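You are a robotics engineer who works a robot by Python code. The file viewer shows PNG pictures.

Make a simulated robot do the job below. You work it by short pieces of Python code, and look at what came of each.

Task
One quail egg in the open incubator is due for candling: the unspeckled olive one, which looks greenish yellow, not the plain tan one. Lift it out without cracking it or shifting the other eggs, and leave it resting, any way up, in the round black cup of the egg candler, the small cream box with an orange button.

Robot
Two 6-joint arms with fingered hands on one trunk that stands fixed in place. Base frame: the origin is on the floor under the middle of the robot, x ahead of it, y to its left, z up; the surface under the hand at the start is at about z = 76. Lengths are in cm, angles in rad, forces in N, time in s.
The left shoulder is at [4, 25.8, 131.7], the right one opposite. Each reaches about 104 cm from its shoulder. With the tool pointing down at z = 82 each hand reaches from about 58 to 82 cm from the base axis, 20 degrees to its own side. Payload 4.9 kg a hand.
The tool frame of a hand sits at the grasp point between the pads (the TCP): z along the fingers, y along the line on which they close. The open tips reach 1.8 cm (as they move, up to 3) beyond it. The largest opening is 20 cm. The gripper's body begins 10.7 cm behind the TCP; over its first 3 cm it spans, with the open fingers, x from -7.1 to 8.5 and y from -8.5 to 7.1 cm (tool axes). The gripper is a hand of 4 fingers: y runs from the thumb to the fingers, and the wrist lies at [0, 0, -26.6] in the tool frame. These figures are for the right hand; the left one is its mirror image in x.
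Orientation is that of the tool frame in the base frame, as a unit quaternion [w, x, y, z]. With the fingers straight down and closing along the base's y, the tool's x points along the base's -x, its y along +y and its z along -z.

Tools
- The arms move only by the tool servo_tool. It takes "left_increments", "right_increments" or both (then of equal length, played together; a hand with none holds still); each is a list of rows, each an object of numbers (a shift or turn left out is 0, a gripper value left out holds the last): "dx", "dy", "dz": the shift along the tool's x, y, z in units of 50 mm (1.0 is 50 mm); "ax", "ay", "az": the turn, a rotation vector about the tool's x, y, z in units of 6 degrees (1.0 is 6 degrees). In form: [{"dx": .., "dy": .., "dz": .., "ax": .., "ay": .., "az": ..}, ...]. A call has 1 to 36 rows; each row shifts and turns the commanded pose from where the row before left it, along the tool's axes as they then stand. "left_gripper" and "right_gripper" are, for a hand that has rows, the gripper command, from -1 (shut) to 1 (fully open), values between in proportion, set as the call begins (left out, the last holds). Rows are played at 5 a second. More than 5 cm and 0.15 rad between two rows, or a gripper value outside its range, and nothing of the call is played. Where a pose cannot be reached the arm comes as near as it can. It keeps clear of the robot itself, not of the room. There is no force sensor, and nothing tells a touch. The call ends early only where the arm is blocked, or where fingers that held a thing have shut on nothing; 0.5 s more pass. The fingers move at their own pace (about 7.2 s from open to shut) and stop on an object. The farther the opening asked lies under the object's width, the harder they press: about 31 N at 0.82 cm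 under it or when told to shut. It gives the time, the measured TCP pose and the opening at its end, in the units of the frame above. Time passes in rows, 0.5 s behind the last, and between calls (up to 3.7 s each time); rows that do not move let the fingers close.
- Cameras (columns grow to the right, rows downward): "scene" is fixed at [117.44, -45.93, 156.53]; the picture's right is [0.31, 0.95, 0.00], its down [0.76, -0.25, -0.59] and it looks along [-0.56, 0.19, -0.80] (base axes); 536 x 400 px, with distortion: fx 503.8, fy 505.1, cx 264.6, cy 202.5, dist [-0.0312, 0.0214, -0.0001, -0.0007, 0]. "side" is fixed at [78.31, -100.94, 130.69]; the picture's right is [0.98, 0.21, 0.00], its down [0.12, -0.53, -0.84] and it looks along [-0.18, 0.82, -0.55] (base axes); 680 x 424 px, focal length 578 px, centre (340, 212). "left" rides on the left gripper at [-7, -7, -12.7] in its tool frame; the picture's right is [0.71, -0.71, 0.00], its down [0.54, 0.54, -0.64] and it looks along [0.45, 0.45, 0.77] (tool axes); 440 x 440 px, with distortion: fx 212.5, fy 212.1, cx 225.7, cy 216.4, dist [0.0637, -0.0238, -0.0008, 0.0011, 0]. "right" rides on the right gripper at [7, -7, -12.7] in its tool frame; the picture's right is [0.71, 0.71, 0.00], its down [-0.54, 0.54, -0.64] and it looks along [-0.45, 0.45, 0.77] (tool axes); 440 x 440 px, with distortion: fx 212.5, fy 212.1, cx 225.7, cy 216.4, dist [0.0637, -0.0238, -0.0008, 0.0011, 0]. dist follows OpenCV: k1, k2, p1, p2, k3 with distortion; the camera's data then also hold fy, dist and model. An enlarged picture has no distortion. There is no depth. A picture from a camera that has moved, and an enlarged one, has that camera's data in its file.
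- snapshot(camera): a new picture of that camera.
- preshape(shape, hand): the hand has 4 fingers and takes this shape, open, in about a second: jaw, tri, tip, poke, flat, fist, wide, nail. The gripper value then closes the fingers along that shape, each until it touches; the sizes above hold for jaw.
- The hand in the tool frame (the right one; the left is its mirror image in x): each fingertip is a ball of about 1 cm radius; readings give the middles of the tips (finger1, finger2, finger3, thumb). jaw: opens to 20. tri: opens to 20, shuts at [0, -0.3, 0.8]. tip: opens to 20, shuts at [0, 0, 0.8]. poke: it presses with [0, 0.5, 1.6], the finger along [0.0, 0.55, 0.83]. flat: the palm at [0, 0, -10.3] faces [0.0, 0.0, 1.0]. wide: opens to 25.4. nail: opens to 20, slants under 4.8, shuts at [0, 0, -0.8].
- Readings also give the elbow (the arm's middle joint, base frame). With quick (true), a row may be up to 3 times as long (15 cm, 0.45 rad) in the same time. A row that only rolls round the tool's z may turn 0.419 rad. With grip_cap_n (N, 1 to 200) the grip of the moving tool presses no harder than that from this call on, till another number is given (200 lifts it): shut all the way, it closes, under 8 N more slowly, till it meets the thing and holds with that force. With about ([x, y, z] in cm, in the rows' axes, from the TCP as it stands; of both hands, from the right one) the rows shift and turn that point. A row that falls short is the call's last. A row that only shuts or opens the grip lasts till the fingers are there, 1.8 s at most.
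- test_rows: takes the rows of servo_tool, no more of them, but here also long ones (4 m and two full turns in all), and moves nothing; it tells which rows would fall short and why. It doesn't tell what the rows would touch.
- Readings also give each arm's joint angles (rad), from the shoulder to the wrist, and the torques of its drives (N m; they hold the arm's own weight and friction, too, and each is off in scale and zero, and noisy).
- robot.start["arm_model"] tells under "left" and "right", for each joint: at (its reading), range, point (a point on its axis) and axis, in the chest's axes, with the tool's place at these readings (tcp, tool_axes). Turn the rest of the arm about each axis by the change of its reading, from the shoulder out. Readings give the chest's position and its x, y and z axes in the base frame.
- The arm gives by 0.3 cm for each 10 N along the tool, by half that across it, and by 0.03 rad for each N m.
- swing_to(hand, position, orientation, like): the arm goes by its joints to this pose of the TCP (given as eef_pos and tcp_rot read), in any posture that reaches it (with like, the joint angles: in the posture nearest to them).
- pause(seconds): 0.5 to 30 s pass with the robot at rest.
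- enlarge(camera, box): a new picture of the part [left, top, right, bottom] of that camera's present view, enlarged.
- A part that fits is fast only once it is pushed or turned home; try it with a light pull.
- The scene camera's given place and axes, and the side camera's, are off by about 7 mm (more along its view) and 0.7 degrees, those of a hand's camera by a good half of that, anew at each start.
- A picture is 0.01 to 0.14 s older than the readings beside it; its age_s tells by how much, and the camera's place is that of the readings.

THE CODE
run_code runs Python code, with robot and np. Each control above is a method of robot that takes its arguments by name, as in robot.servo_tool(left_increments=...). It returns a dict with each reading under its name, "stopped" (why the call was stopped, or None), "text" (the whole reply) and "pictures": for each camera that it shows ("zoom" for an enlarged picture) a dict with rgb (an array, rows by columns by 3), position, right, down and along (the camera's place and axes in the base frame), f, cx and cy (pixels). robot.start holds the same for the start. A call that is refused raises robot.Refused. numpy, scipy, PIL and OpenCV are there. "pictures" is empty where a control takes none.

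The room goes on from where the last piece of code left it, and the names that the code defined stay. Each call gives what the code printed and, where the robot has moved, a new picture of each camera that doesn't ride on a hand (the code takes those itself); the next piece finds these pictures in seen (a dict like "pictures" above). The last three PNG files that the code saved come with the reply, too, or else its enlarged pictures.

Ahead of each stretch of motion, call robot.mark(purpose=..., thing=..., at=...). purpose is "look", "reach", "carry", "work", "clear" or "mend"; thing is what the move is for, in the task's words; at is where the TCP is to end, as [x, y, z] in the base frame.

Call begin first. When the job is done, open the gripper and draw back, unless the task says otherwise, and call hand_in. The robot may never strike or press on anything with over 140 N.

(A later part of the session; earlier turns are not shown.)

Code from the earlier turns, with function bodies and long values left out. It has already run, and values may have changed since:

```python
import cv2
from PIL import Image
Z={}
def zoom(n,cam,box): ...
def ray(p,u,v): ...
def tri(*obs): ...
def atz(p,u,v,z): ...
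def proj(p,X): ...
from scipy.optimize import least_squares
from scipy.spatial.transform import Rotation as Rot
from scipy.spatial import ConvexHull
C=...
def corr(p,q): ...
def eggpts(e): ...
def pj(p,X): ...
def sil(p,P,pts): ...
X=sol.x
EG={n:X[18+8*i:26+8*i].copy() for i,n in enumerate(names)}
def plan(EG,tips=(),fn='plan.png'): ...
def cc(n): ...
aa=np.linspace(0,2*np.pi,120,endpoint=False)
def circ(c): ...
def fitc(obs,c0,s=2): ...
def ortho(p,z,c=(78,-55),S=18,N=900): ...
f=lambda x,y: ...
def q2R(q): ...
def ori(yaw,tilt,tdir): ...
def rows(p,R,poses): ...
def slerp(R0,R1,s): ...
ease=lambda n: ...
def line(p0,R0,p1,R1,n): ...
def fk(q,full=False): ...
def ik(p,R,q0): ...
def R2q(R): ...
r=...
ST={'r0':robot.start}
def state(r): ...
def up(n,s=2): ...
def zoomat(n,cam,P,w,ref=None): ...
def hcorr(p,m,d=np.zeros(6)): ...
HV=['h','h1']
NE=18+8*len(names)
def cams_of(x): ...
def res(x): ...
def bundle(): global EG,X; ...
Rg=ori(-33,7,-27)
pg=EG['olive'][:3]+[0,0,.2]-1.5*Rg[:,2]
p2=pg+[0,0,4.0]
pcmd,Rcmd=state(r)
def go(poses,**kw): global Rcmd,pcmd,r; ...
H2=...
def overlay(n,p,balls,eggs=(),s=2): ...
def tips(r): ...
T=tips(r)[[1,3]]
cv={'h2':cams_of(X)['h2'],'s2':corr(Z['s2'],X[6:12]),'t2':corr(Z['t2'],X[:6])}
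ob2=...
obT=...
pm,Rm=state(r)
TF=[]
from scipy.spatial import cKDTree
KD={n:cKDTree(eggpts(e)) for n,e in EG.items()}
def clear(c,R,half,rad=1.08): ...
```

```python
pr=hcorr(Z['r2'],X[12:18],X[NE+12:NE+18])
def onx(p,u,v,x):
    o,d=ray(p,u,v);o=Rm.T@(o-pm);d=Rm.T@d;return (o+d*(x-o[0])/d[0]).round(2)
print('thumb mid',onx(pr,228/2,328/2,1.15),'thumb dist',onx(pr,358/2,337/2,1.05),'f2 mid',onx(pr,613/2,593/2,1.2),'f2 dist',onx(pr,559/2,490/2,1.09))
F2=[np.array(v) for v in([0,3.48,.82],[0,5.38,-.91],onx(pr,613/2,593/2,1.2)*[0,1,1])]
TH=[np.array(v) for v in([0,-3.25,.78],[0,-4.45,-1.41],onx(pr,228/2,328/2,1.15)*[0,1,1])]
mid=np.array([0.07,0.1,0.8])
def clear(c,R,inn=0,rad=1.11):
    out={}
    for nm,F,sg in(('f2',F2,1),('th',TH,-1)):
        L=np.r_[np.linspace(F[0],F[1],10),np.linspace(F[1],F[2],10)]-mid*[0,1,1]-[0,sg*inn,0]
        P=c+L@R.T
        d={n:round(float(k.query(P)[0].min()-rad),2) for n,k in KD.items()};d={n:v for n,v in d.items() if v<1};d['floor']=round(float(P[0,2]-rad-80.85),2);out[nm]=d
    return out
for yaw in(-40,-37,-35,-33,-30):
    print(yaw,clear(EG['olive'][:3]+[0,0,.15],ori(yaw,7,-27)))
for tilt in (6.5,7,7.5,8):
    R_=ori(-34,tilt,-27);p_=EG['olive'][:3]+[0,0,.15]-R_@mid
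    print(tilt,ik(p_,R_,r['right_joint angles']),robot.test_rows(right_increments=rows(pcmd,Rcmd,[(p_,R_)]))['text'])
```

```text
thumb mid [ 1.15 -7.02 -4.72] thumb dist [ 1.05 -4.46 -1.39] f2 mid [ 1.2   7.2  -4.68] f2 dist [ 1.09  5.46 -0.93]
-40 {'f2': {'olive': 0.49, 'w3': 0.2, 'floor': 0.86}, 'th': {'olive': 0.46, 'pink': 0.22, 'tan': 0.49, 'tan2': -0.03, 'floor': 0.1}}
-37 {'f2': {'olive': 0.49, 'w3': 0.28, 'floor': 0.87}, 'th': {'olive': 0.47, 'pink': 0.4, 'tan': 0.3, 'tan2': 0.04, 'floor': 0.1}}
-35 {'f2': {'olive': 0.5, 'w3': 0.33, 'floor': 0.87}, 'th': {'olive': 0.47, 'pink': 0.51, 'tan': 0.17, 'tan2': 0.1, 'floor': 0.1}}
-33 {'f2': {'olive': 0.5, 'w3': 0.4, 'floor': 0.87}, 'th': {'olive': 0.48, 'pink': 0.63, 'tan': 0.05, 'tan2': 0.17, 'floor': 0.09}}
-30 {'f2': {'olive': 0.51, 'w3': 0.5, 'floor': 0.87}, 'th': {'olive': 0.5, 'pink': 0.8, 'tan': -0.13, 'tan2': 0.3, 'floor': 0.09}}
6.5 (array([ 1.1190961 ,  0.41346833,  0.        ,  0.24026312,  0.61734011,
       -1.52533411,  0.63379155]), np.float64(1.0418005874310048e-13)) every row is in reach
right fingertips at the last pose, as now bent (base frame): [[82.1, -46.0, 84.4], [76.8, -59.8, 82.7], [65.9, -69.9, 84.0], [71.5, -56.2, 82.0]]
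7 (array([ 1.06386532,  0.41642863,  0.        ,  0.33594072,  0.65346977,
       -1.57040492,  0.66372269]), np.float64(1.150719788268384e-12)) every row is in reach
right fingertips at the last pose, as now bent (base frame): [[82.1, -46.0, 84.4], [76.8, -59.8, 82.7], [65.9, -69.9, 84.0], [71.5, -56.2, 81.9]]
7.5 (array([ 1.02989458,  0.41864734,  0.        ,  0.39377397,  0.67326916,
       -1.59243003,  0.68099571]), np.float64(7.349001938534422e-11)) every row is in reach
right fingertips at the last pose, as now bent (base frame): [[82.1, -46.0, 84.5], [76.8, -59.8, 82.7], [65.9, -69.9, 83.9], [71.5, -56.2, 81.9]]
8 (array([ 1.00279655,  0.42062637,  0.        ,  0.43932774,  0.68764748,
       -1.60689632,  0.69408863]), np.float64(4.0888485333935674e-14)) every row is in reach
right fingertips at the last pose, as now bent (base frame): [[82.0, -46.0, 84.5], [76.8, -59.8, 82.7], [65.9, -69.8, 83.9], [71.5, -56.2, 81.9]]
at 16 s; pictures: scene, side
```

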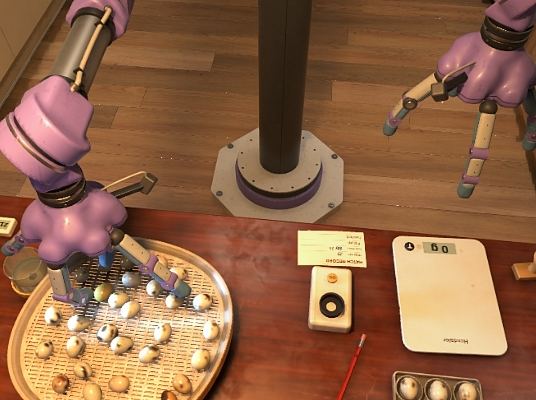

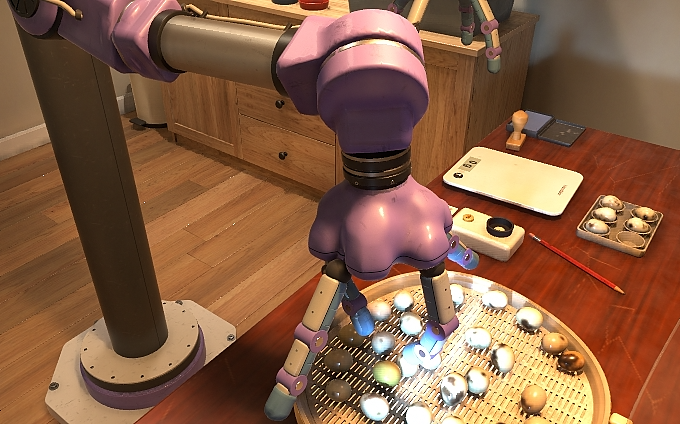

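```python
def sd(e,P):
    S=eggpts(e);eq=ConvexHull(S).equations;return (P@eq[:,:3].T+eq[:,3]).max(1)
def clear2(c,R,inn=0):
    out=clear(c,R,inn)
    for nm,F,sg in(('f2',F2,1),('th',TH,-1)):
        L=np.array([[x,1.08*np.cos(a),1.08*np.sin(a)] for x in(-1.05,-.5,0,.5,1.05) for a in aa[::3]])+F[1]-mid*[0,1,1]-[0,sg*inn,0]
        P=c+L@R.T
        for n in('tan','tan2','pink','w3'):
            v=round(float(sd(EG[n],P).min()),2)
            if v<1: out[nm]['k_'+n]=v
    return out
for inn,dz in((0,.25),(.2,.25),(.25,.25),(.25,.35)):
  for yaw in(-36,-34,-32):
    print(inn,dz,yaw,clear2(EG['olive'][:3]+[0,0,dz],ori(yaw,7,-27),inn))
```

```text
0 0.25 -36 {'f2': {'olive': 0.51, 'w3': 0.36, 'floor': 0.97, 'k_w3': 0.51}, 'th': {'olive': 0.47, 'pink': 0.45, 'tan': 0.25, 'tan2': 0.12, 'floor': 0.2, 'k_tan': 0.38, 'k_tan2': 0.01}}
0 0.25 -34 {'f2': {'olive': 0.51, 'w3': 0.42, 'floor': 0.97, 'k_w3': 0.55}, 'th': {'olive': 0.48, 'pink': 0.57, 'tan': 0.13, 'tan2': 0.19, 'floor': 0.2, 'k_tan': 0.24, 'k_tan2': -0.01}}
0 0.25 -32 {'f2': {'olive': 0.52, 'w3': 0.49, 'floor': 0.97, 'k_w3': 0.6}, 'th': {'olive': 0.49, 'pink': 0.68, 'tan': 0.01, 'tan2': 0.26, 'floor': 0.19, 'k_tan': 0.12, 'k_tan2': 0.01}}
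0.2 0.25 -36 {'f2': {'olive': 0.31, 'w3': 0.49, 'floor': 0.94, 'k_w3': 0.55}, 'th': {'olive': 0.28, 'pink': 0.46, 'tan': 0.32, 'tan2': 0.28, 'floor': 0.22, 'k_tan': 0.38, 'k_tan2': 0.16, 'k_pink': 0.96}}
0.2 0.25 -34 {'f2': {'olive': 0.31, 'w3': 0.54, 'floor': 0.95, 'k_w3': 0.59}, 'th': {'olive': 0.29, 'pink': 0.57, 'tan': 0.2, 'tan2': 0.34, 'floor': 0.22, 'k_tan': 0.25, 'k_tan2': 0.14}}
0.2 0.25 -32 {'f2': {'olive': 0.32, 'w3': 0.61, 'floor': 0.95, 'k_w3': 0.64}, 'th': {'olive': 0.3, 'pink': 0.68, 'tan': 0.09, 'tan2': 0.41, 'floor': 0.22, 'k_tan': 0.13, 'k_tan2': 0.15}}
0.25 0.25 -36 {'f2': {'olive': 0.26, 'w3': 0.52, 'floor': 0.94, 'k_w3': 0.57}, 'th': {'olive': 0.23, 'pink': 0.47, 'tan': 0.34, 'tan2': 0.32, 'floor': 0.23, 'k_tan': 0.39, 'k_tan2': 0.2, 'k_pink': 0.95}}
0.25 0.25 -34 {'f2': {'olive': 0.26, 'w3': 0.57, 'floor': 0.94, 'k_w3': 0.61}, 'th': {'olive': 0.24, 'pink': 0.58, 'tan': 0.22, 'tan2': 0.38, 'floor': 0.23, 'k_tan': 0.26, 'k_tan2': 0.18}}
0.25 0.25 -32 {'f2': {'olive': 0.27, 'w3': 0.64, 'floor': 0.94, 'k_w3': 0.66}, 'th': {'olive': 0.25, 'pink': 0.68, 'tan': 0.11, 'tan2': 0.45, 'floor': 0.22, 'k_tan': 0.13, 'k_tan2': 0.19}}
0.25 0.35 -36 {'f2': {'olive': 0.28, 'w3': 0.58, 'floor': 1.04, 'k_w3': 0.66}, 'th': {'olive': 0.24, 'pink': 0.47, 'tan': 0.36, 'tan2': 0.37, 'floor': 0.33, 'k_tan': 0.44, 'k_tan2': 0.27}}
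0.25 0.35 -34 {'f2': {'olive': 0.28, 'w3': 0.63, 'floor': 1.04, 'k_w3': 0.7}, 'th': {'olive': 0.25, 'pink': 0.58, 'tan': 0.25, 'tan2': 0.43, 'floor': 0.33, 'k_tan': 0.32, 'k_tan2': 0.25}}
0.25 0.35 -32 {'f2': {'olive': 0.29, 'w3': 0.69, 'floor': 1.04, 'k_w3': 0.74}, 'th': {'olive': 0.25, 'pink': 0.69, 'tan': 0.15, 'tan2': 0.5, 'floor': 0.32, 'k_tan': 0.2, 'k_tan2': 0.26}}
at 16 s; pictures: none, as the robot has not moved
```

```python
Rg=ori(-36.5,7,-27);cg=EG['olive'][:3]+[0,0,.28];pg=cg-Rg@mid
robot.mark(purpose='reach',thing='the unspeckled olive quail egg',at=pg.round(1).tolist())
go(line(pcmd,Rcmd,pg+[0,0,1.6],Rg,8),right_gripper=-0.595)
ST['r3']=r
def look(k,P=None):
    P=EG['olive'][:3]+[0,0,.8] if P is None else P
    zoomat('h%d'%k,'right',P,170);zoomat('s%d'%k,'side',P,130);zoomat('t%d'%k,'scene',P,100)
    T=tips(r)[[1,3]];eg=list(EG.values())
    cv={'h%d'%k:hcorr(Z['h%d'%k],X[12:18]),'s%d'%k:corr(Z['s%d'%k],X[6:12]),'t%d'%k:corr(Z['t%d'%k],X[:6])}
    for n,p in cv.items():overlay(n,p,T,eg)
    return cv
cv=look(3)
```

```text
t 18.3 stopped None pos [ 74.21 -58.01  84.92] err [ 0.13 -0.02 -0.03] [0.0029 0.004  0.0017] gap 4.05
tips tool [[14.69, 0.03, -1.38], [-0.03, 3.0, 0.83], [-14.57, 0.05, -1.42], [0.06, -3.01, 0.74]]
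tips base [[82.79, -46.13, 86.59], [76.68, -59.85, 84.44], [65.47, -69.7, 86.04], [71.92, -56.22, 83.84]]
[1.047, 0.422, 0.0, 0.408, 0.695, -1.649, 0.745] [27.89, 7.34, -2.85, 13.71, 0.18, -0.09, 0.01]
at 18 s; pictures: scene, side, h3_o.png, s3_o.png, t3_o.png
```

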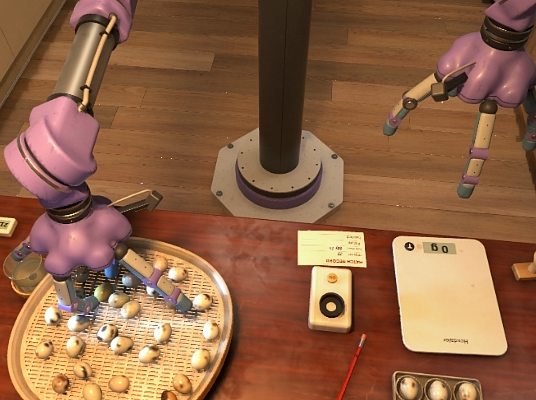

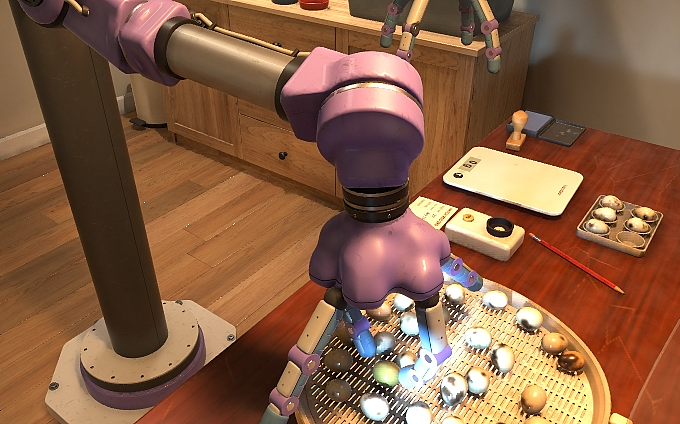

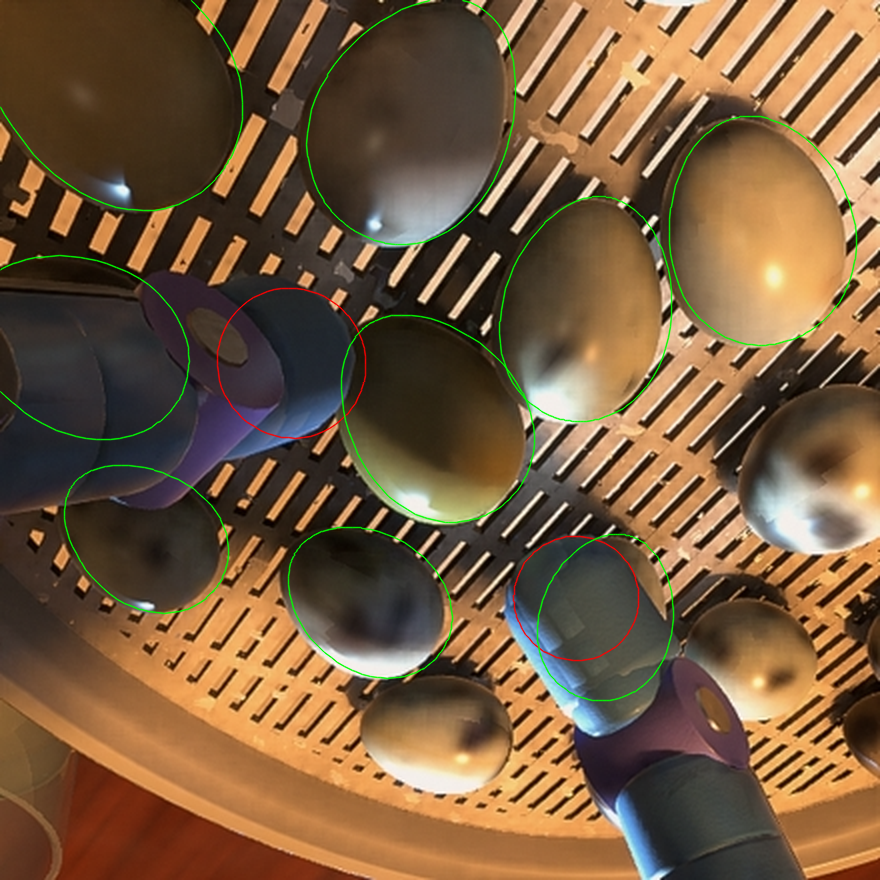

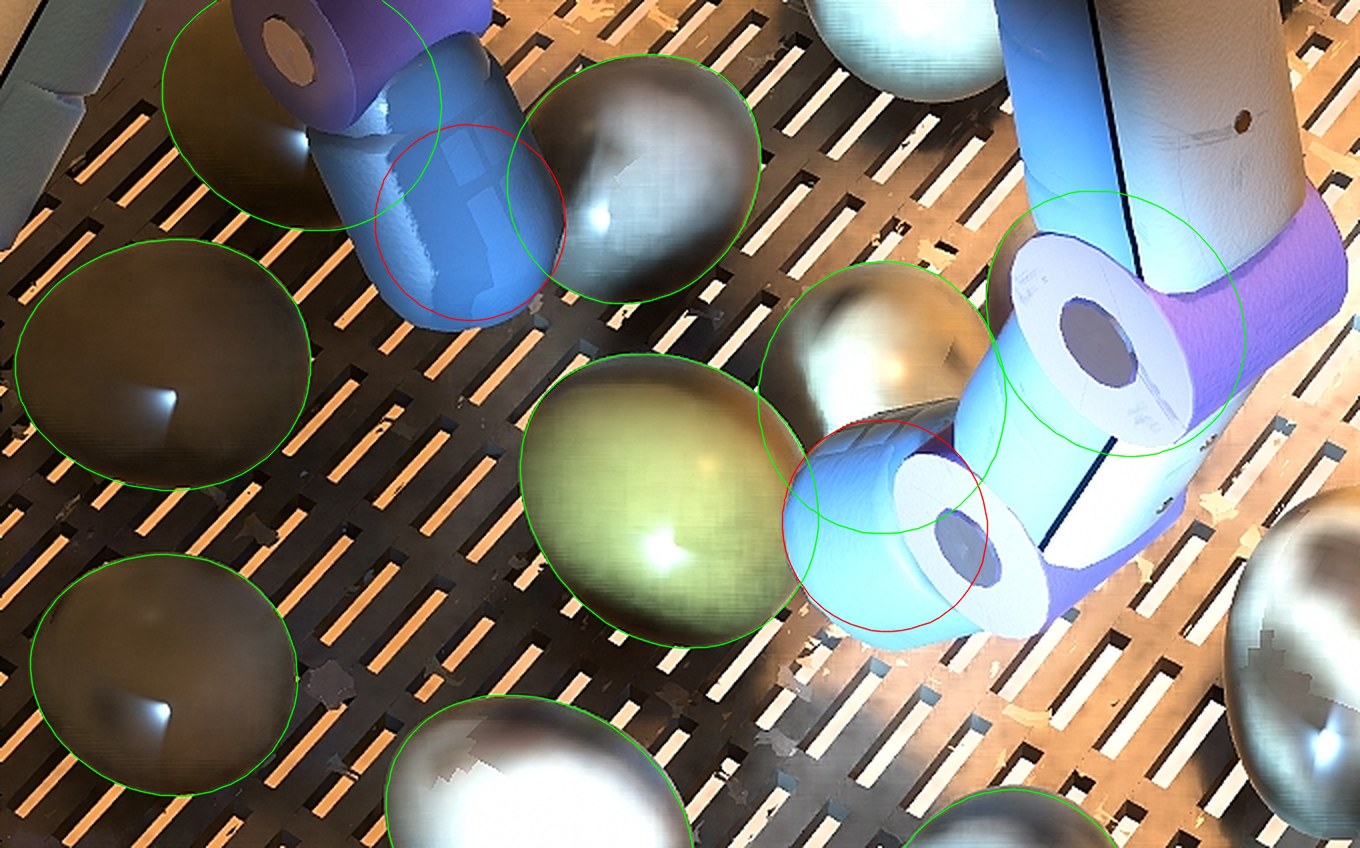

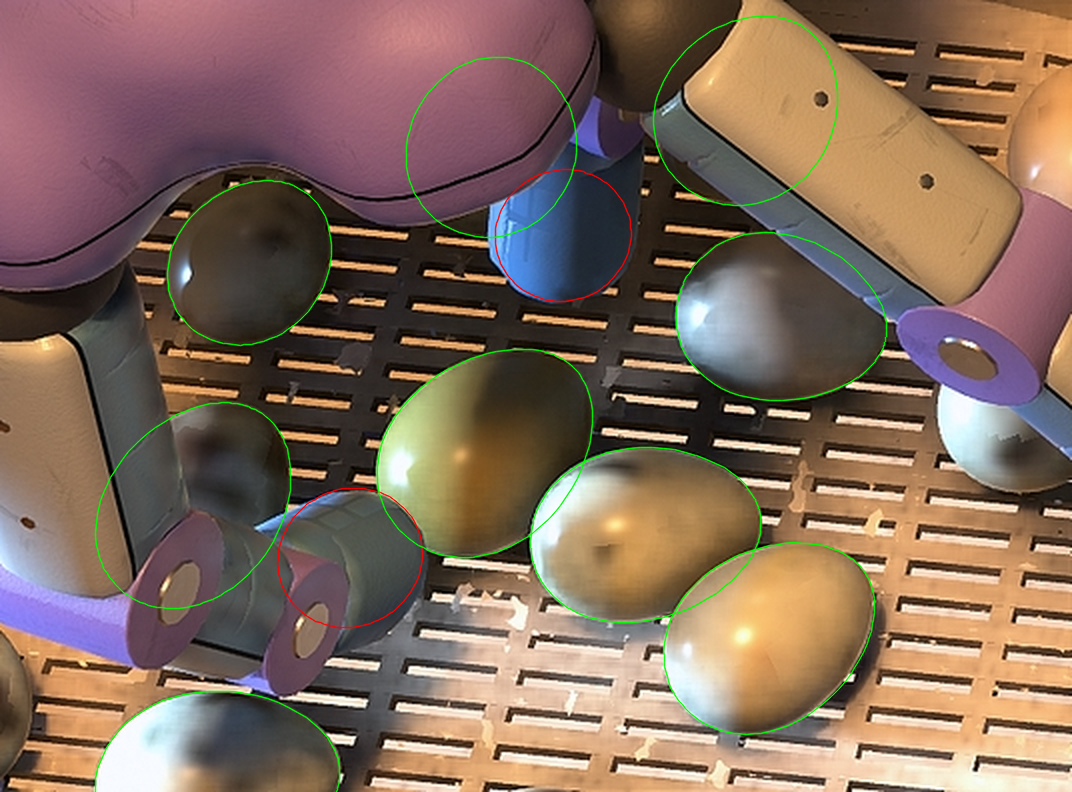

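```python
go(line(pcmd,Rcmd,pg,Rg,6))
ST['r4']=r;cv=look(4)
```

```text
t 19.9 stopped None pos [ 74.07 -58.02  83.21] err [-0.01 -0.03 -0.14] [0.0029 0.004  0.0017] gap 4.05
tips tool [[14.69, 0.03, -1.38], [-0.03, 3.0, 0.83], [-14.57, 0.05, -1.42], [0.06, -3.01, 0.74]]
tips base [[82.65, -46.14, 84.88], [76.54, -59.86, 82.73], [65.33, -69.71, 84.33], [71.78, -56.23, 82.13]]
[1.101, 0.414, 0.0, 0.272, 0.628, -1.541, 0.684] [28.64, 5.54, -2.23, 12.76, 0.13, -0.02, 0.02]
at 20 s; pictures: scene, side, h4_o.png, s4_o.png, t4_o.png
```

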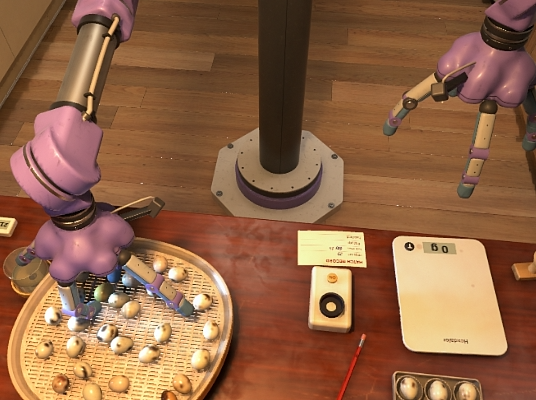

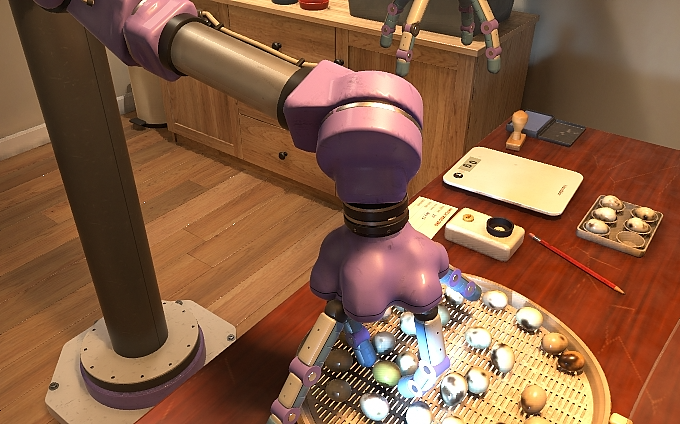

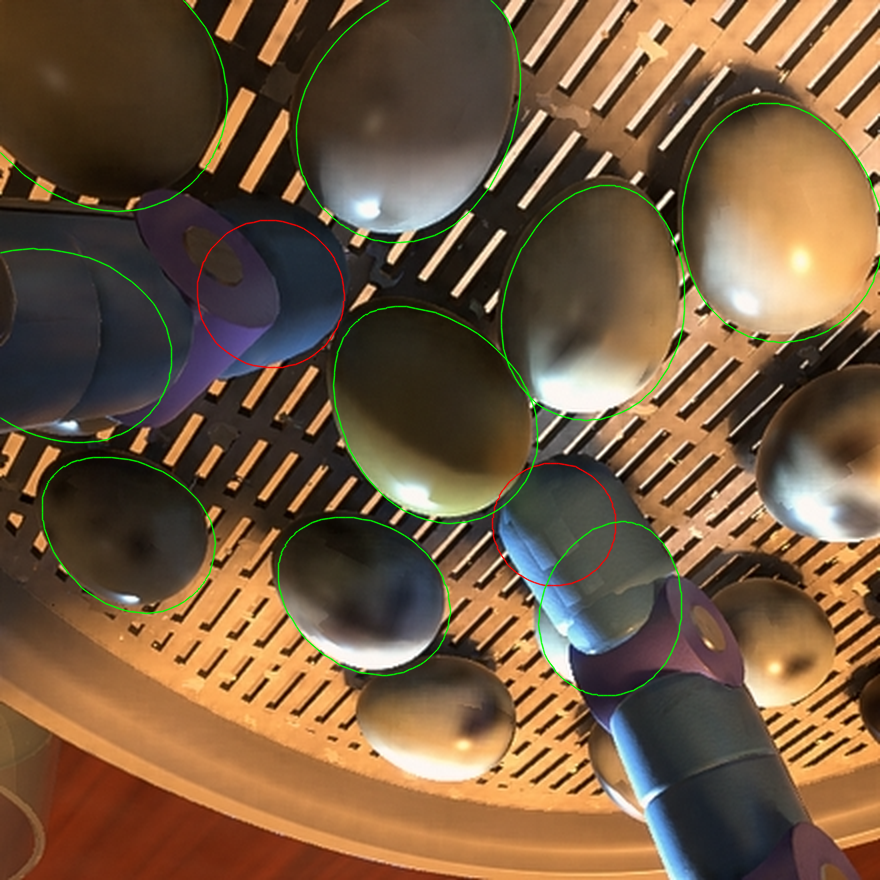

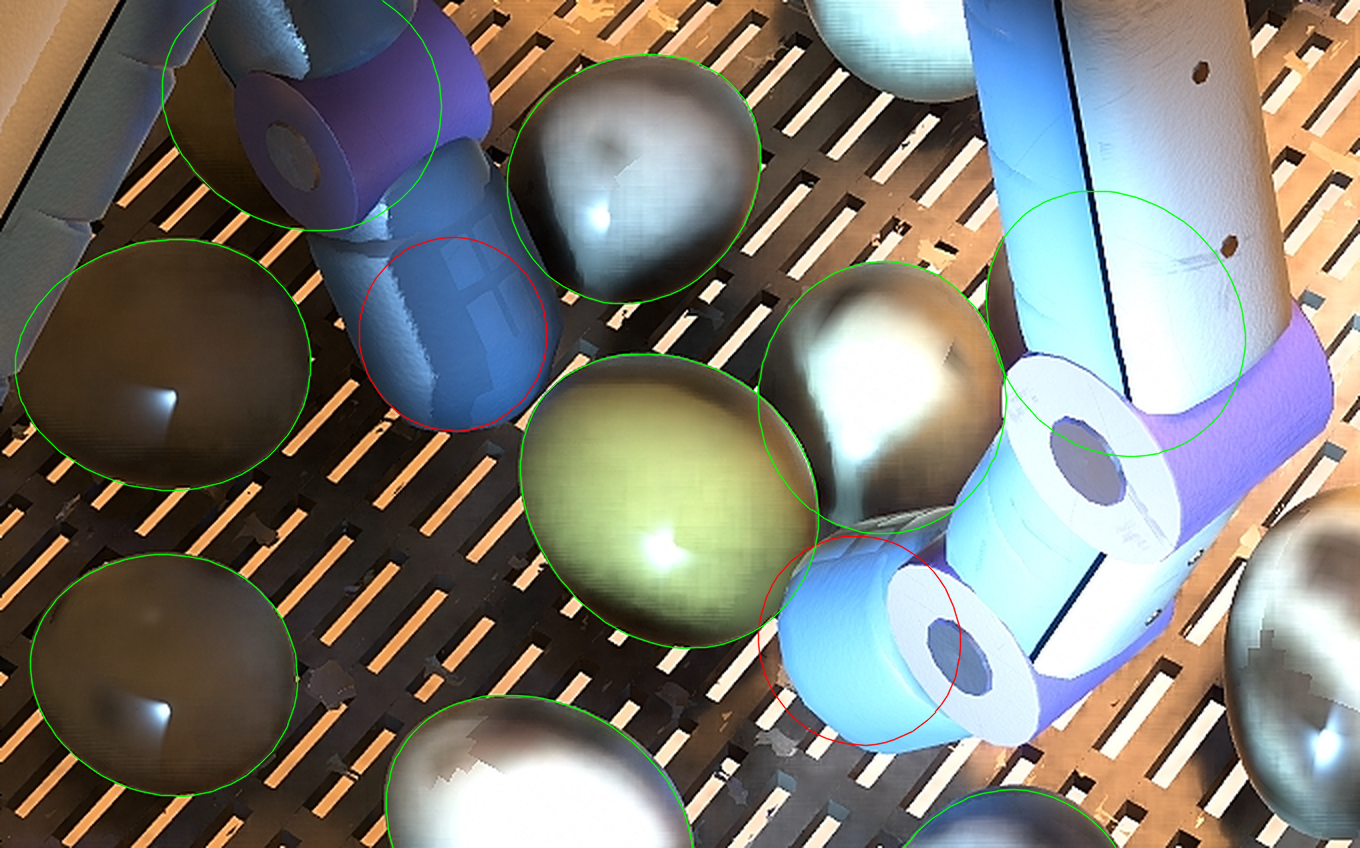

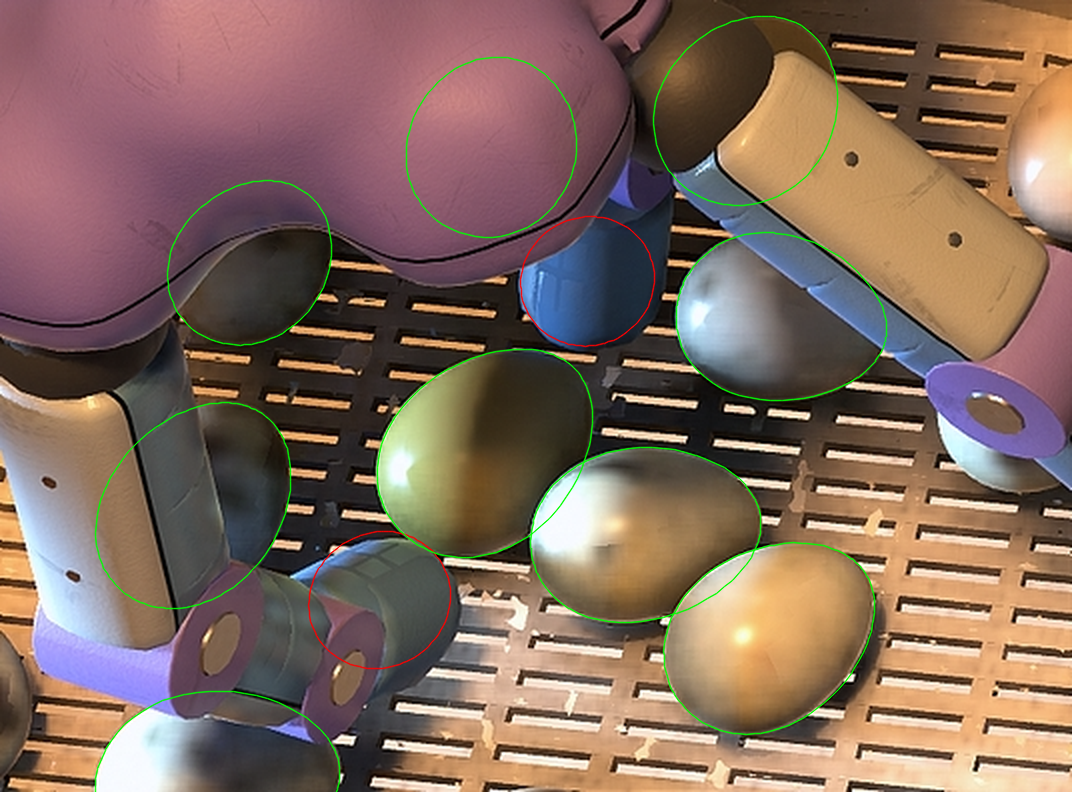

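```python
go([(pcmd,Rcmd)]*3,right_gripper=-1,grip_cap_n=3)
ST['r5']=r;cv=look(5)
```

```text
t 21.2 stopped None pos [ 74.08 -58.    83.2 ] err [ 0.   -0.01 -0.15] [0.0029 0.004  0.0017] gap 3.08
tips tool [[13.44, -0.02, -0.38], [-0.02, 2.68, 0.84], [-13.42, 0.01, -0.39], [-0.04, -2.49, 0.91]]
tips base [[81.99, -47.14, 83.84], [76.3, -59.64, 82.67], [66.1, -68.79, 83.32], [72.16, -56.61, 82.01]]
[1.101, 0.414, 0.0, 0.274, 0.63, -1.541, 0.686] [28.74, 6.25, -2.92, 12.34, 0.06, 0.1, 0.04]
at 21 s; pictures: scene, side, h5_o.png, s5_o.png, t5_o.png
```

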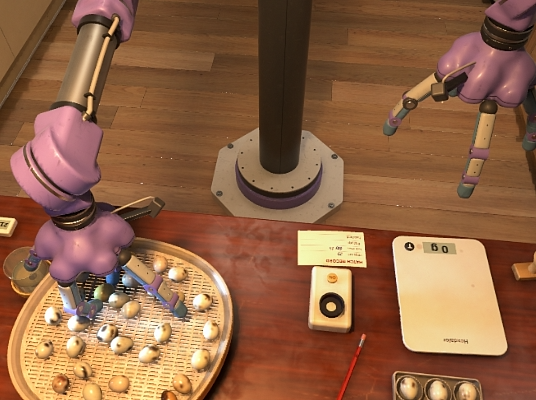

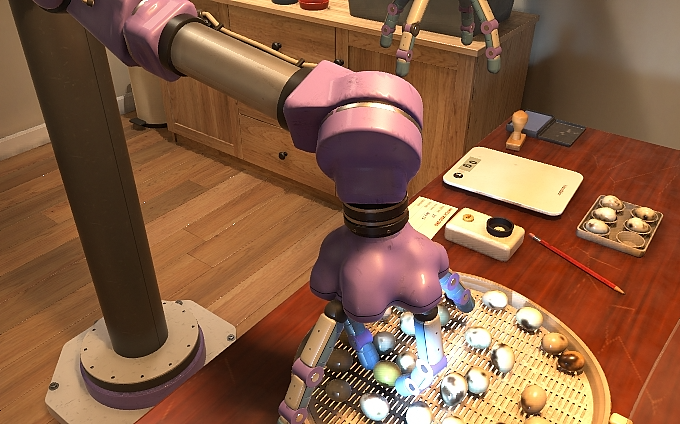

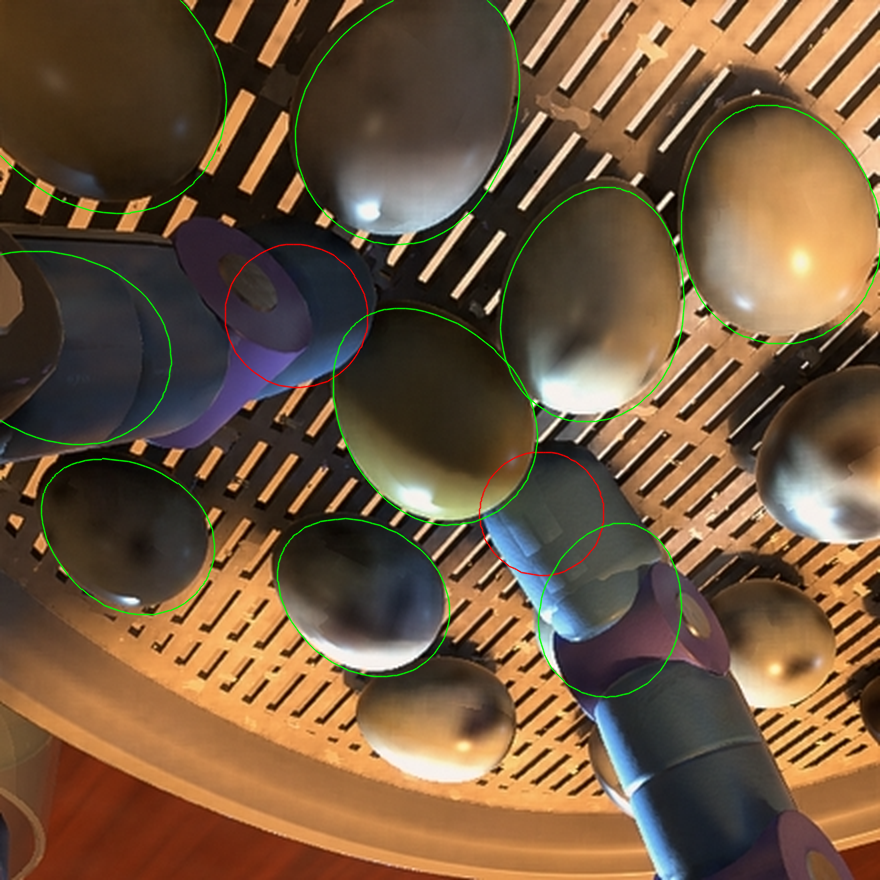

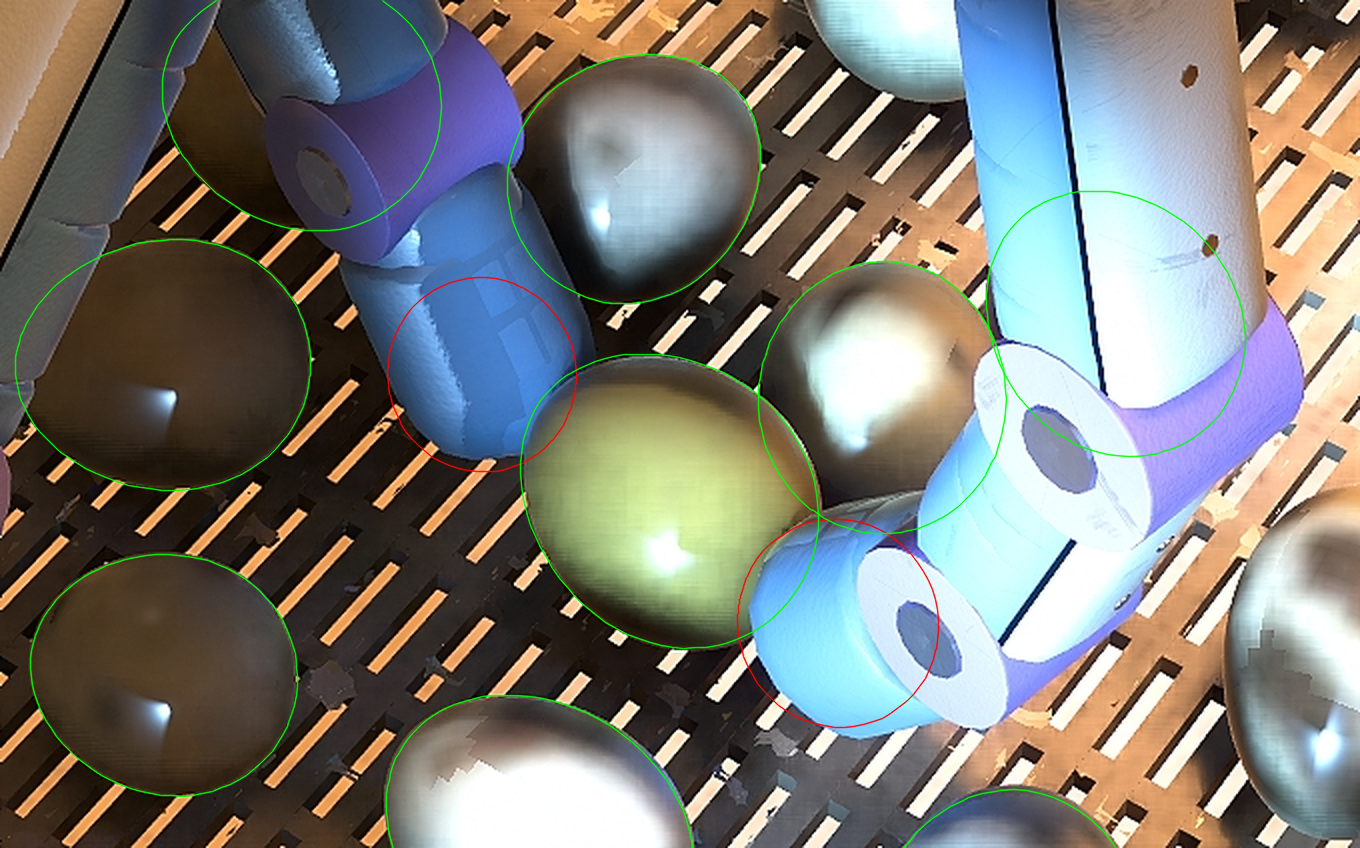

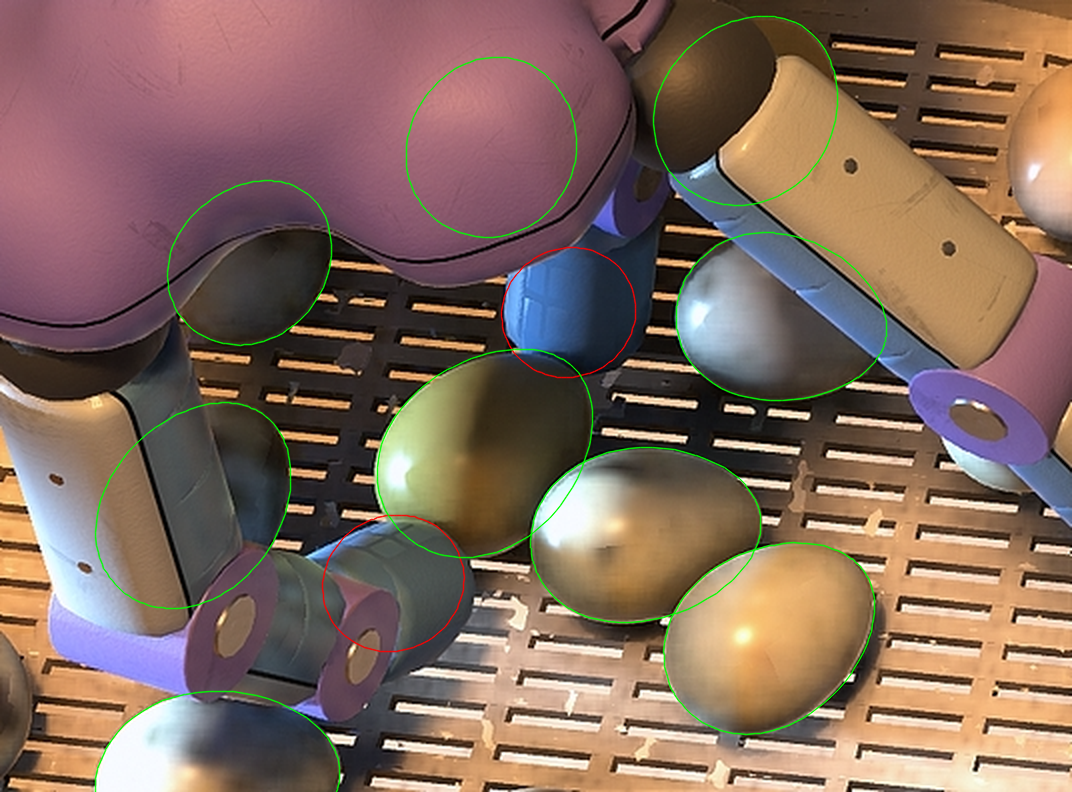

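```python
robot.mark(purpose='carry',thing='the unspeckled olive quail egg',at=[86.5,-23.4,82.0])
go(line(pcmd,Rcmd,pg+[-.4,-.3,6],Rg,11))
ST['r6']=r;cv=look(6,EG['olive'][:3]+[0,0,4])
```

```text
t 22.9 stopped stopped in row 7 (right hand): the held thing left the tool; the commanded pose is now the measured one pos [ 73.86 -58.23  87.51] err [ 0.18  0.06 -1.84] [0.0002 0.005  0.0033] gap 1.29
tips tool [[14.62, 0.09, -1.3], [0.02, 1.86, 0.87], [-14.57, -0.07, -1.29], [-0.01, -1.57, 0.73]]
tips base [[82.44, -46.42, 89.06], [75.45, -59.36, 86.86], [65.06, -69.87, 88.53], [72.67, -57.35, 86.6]]
[0.998, 0.438, 0.0, 0.552, 0.771, -1.777, 0.817] [28.64, 7.58, -2.95, 12.36, 0.06, -0.07, -0.02]
at 23 s; pictures: scene, side, h6_o.png, s6_o.png, t6_o.png
```

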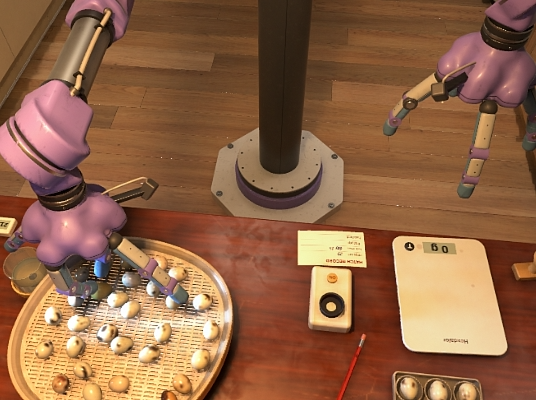

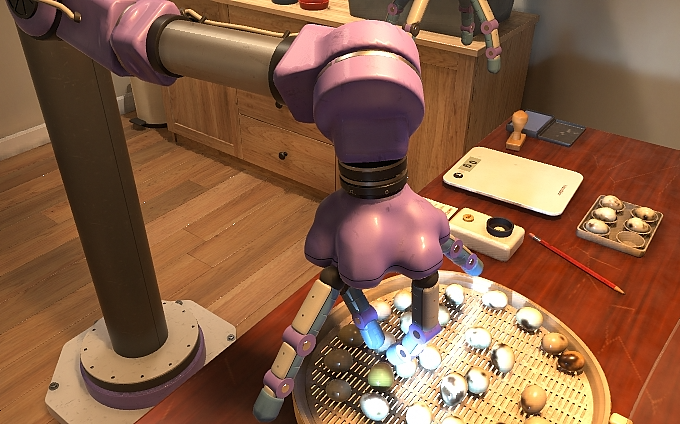

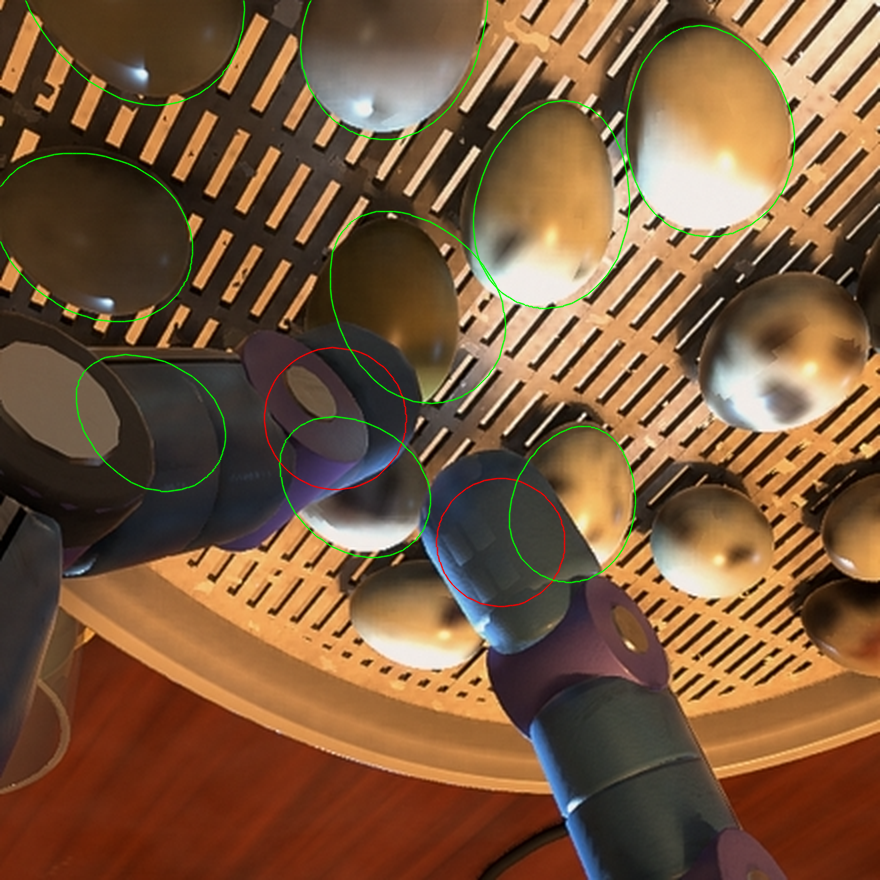

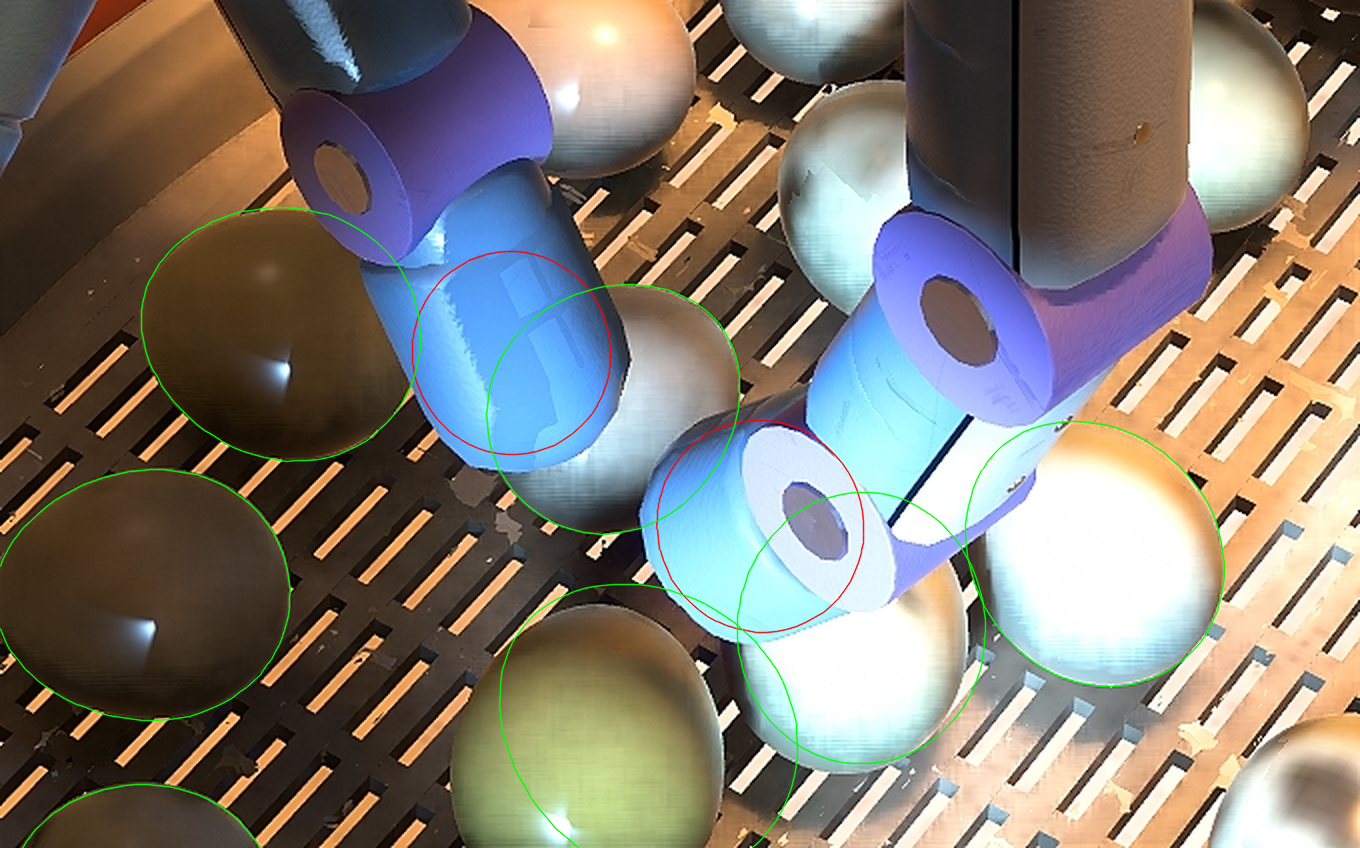

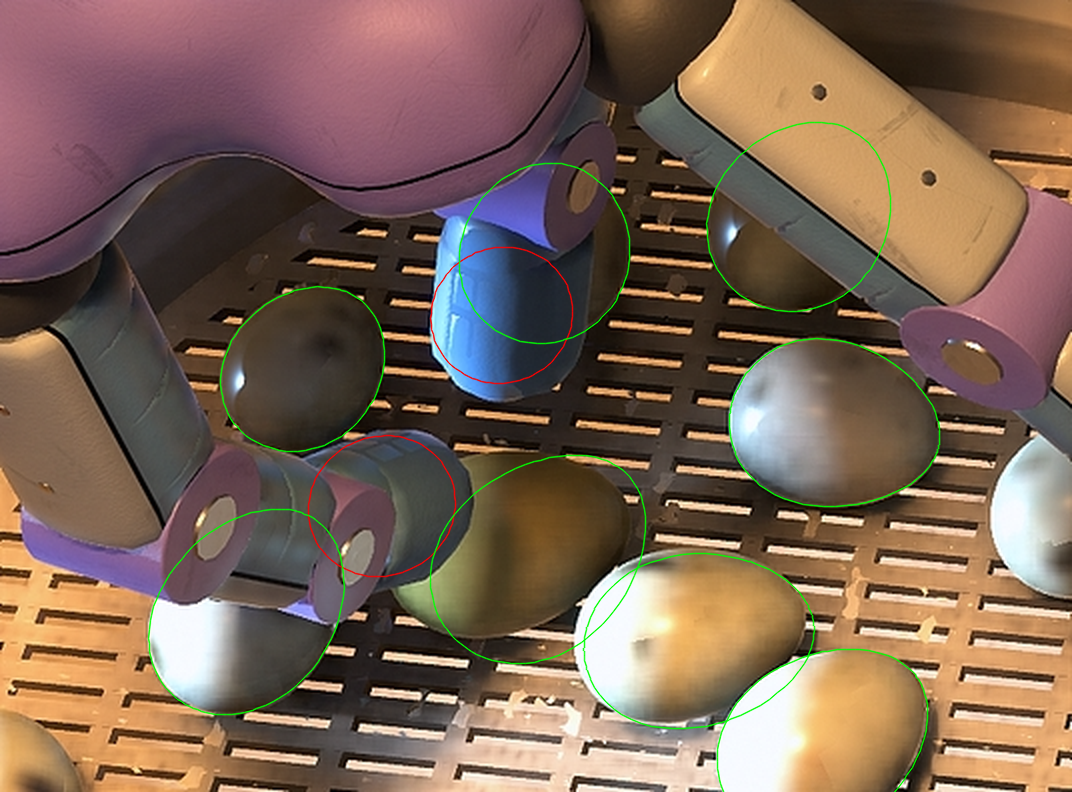

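```python
print(r['text'])
s=robot.snapshot(camera='right');print(s['text'])
P=EG['olive'][:3]+[-.4,-.3,0]
zoomat('h7','right',P,130);zoomat('s7','side',P,114);zoomat('t7','scene',P,90)
for n in('h7','s7','t7'):up(n)
```

```text
time: 22.9
left_eef_pos: [73.7, 2.33, 98.83]
left_tcp_rot: [0.0, 0.232, 0.973, 0.0]
left_finger_gap: 19.97
left_shape: jaw
left_fingertips: [[-11.02, -0.02, 0.82], [-0.05, 10.99, 0.8], [10.95, -0.04, 0.83], [0.08, -10.95, 0.79]]
left_joint angles: [1.054, -0.353, 0.0, 0.78, 0.705, -2.361, 2.244]
left_joint torques: [24.38, -0.55, -1.33, 15.59, -0.27, 0.09, 0.19]
left_elbow: [36.14, 12.75, 117.22]
right_eef_pos: [73.86, -58.23, 87.51]
right_tcp_rot: [0.048, 0.891, 0.451, 0.034]
right_finger_gap: 1.29
right_shape: tip
right_fingertips: [[14.62, 0.09, -1.3], [0.02, 1.86, 0.87], [-14.57, -0.07, -1.29], [-0.01, -1.57, 0.73]]
right_joint angles: [0.998, 0.438, 0.0, 0.552, 0.771, -1.777, 0.817]
right_joint torques: [28.64, 7.58, -2.95, 12.36, 0.06, -0.07, -0.02]
right_elbow: [34.15, -41.84, 116.11]
right joints allow a turn about the tool's z of: [2.094, -3.84]
chest position: [0.03, -0.04, 131.61]
chest axes: [[1.0, 0.0, 0.0], [0.0, 1.0, 0.0], [0.0, 0.0, 1.0]]
stopped in row 7 (right hand): the held thing left the tool; the commanded pose is now the measured one
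taken
at 23 s; pictures: h7_x2.png, s7_x2.png, t7_x2.png
```

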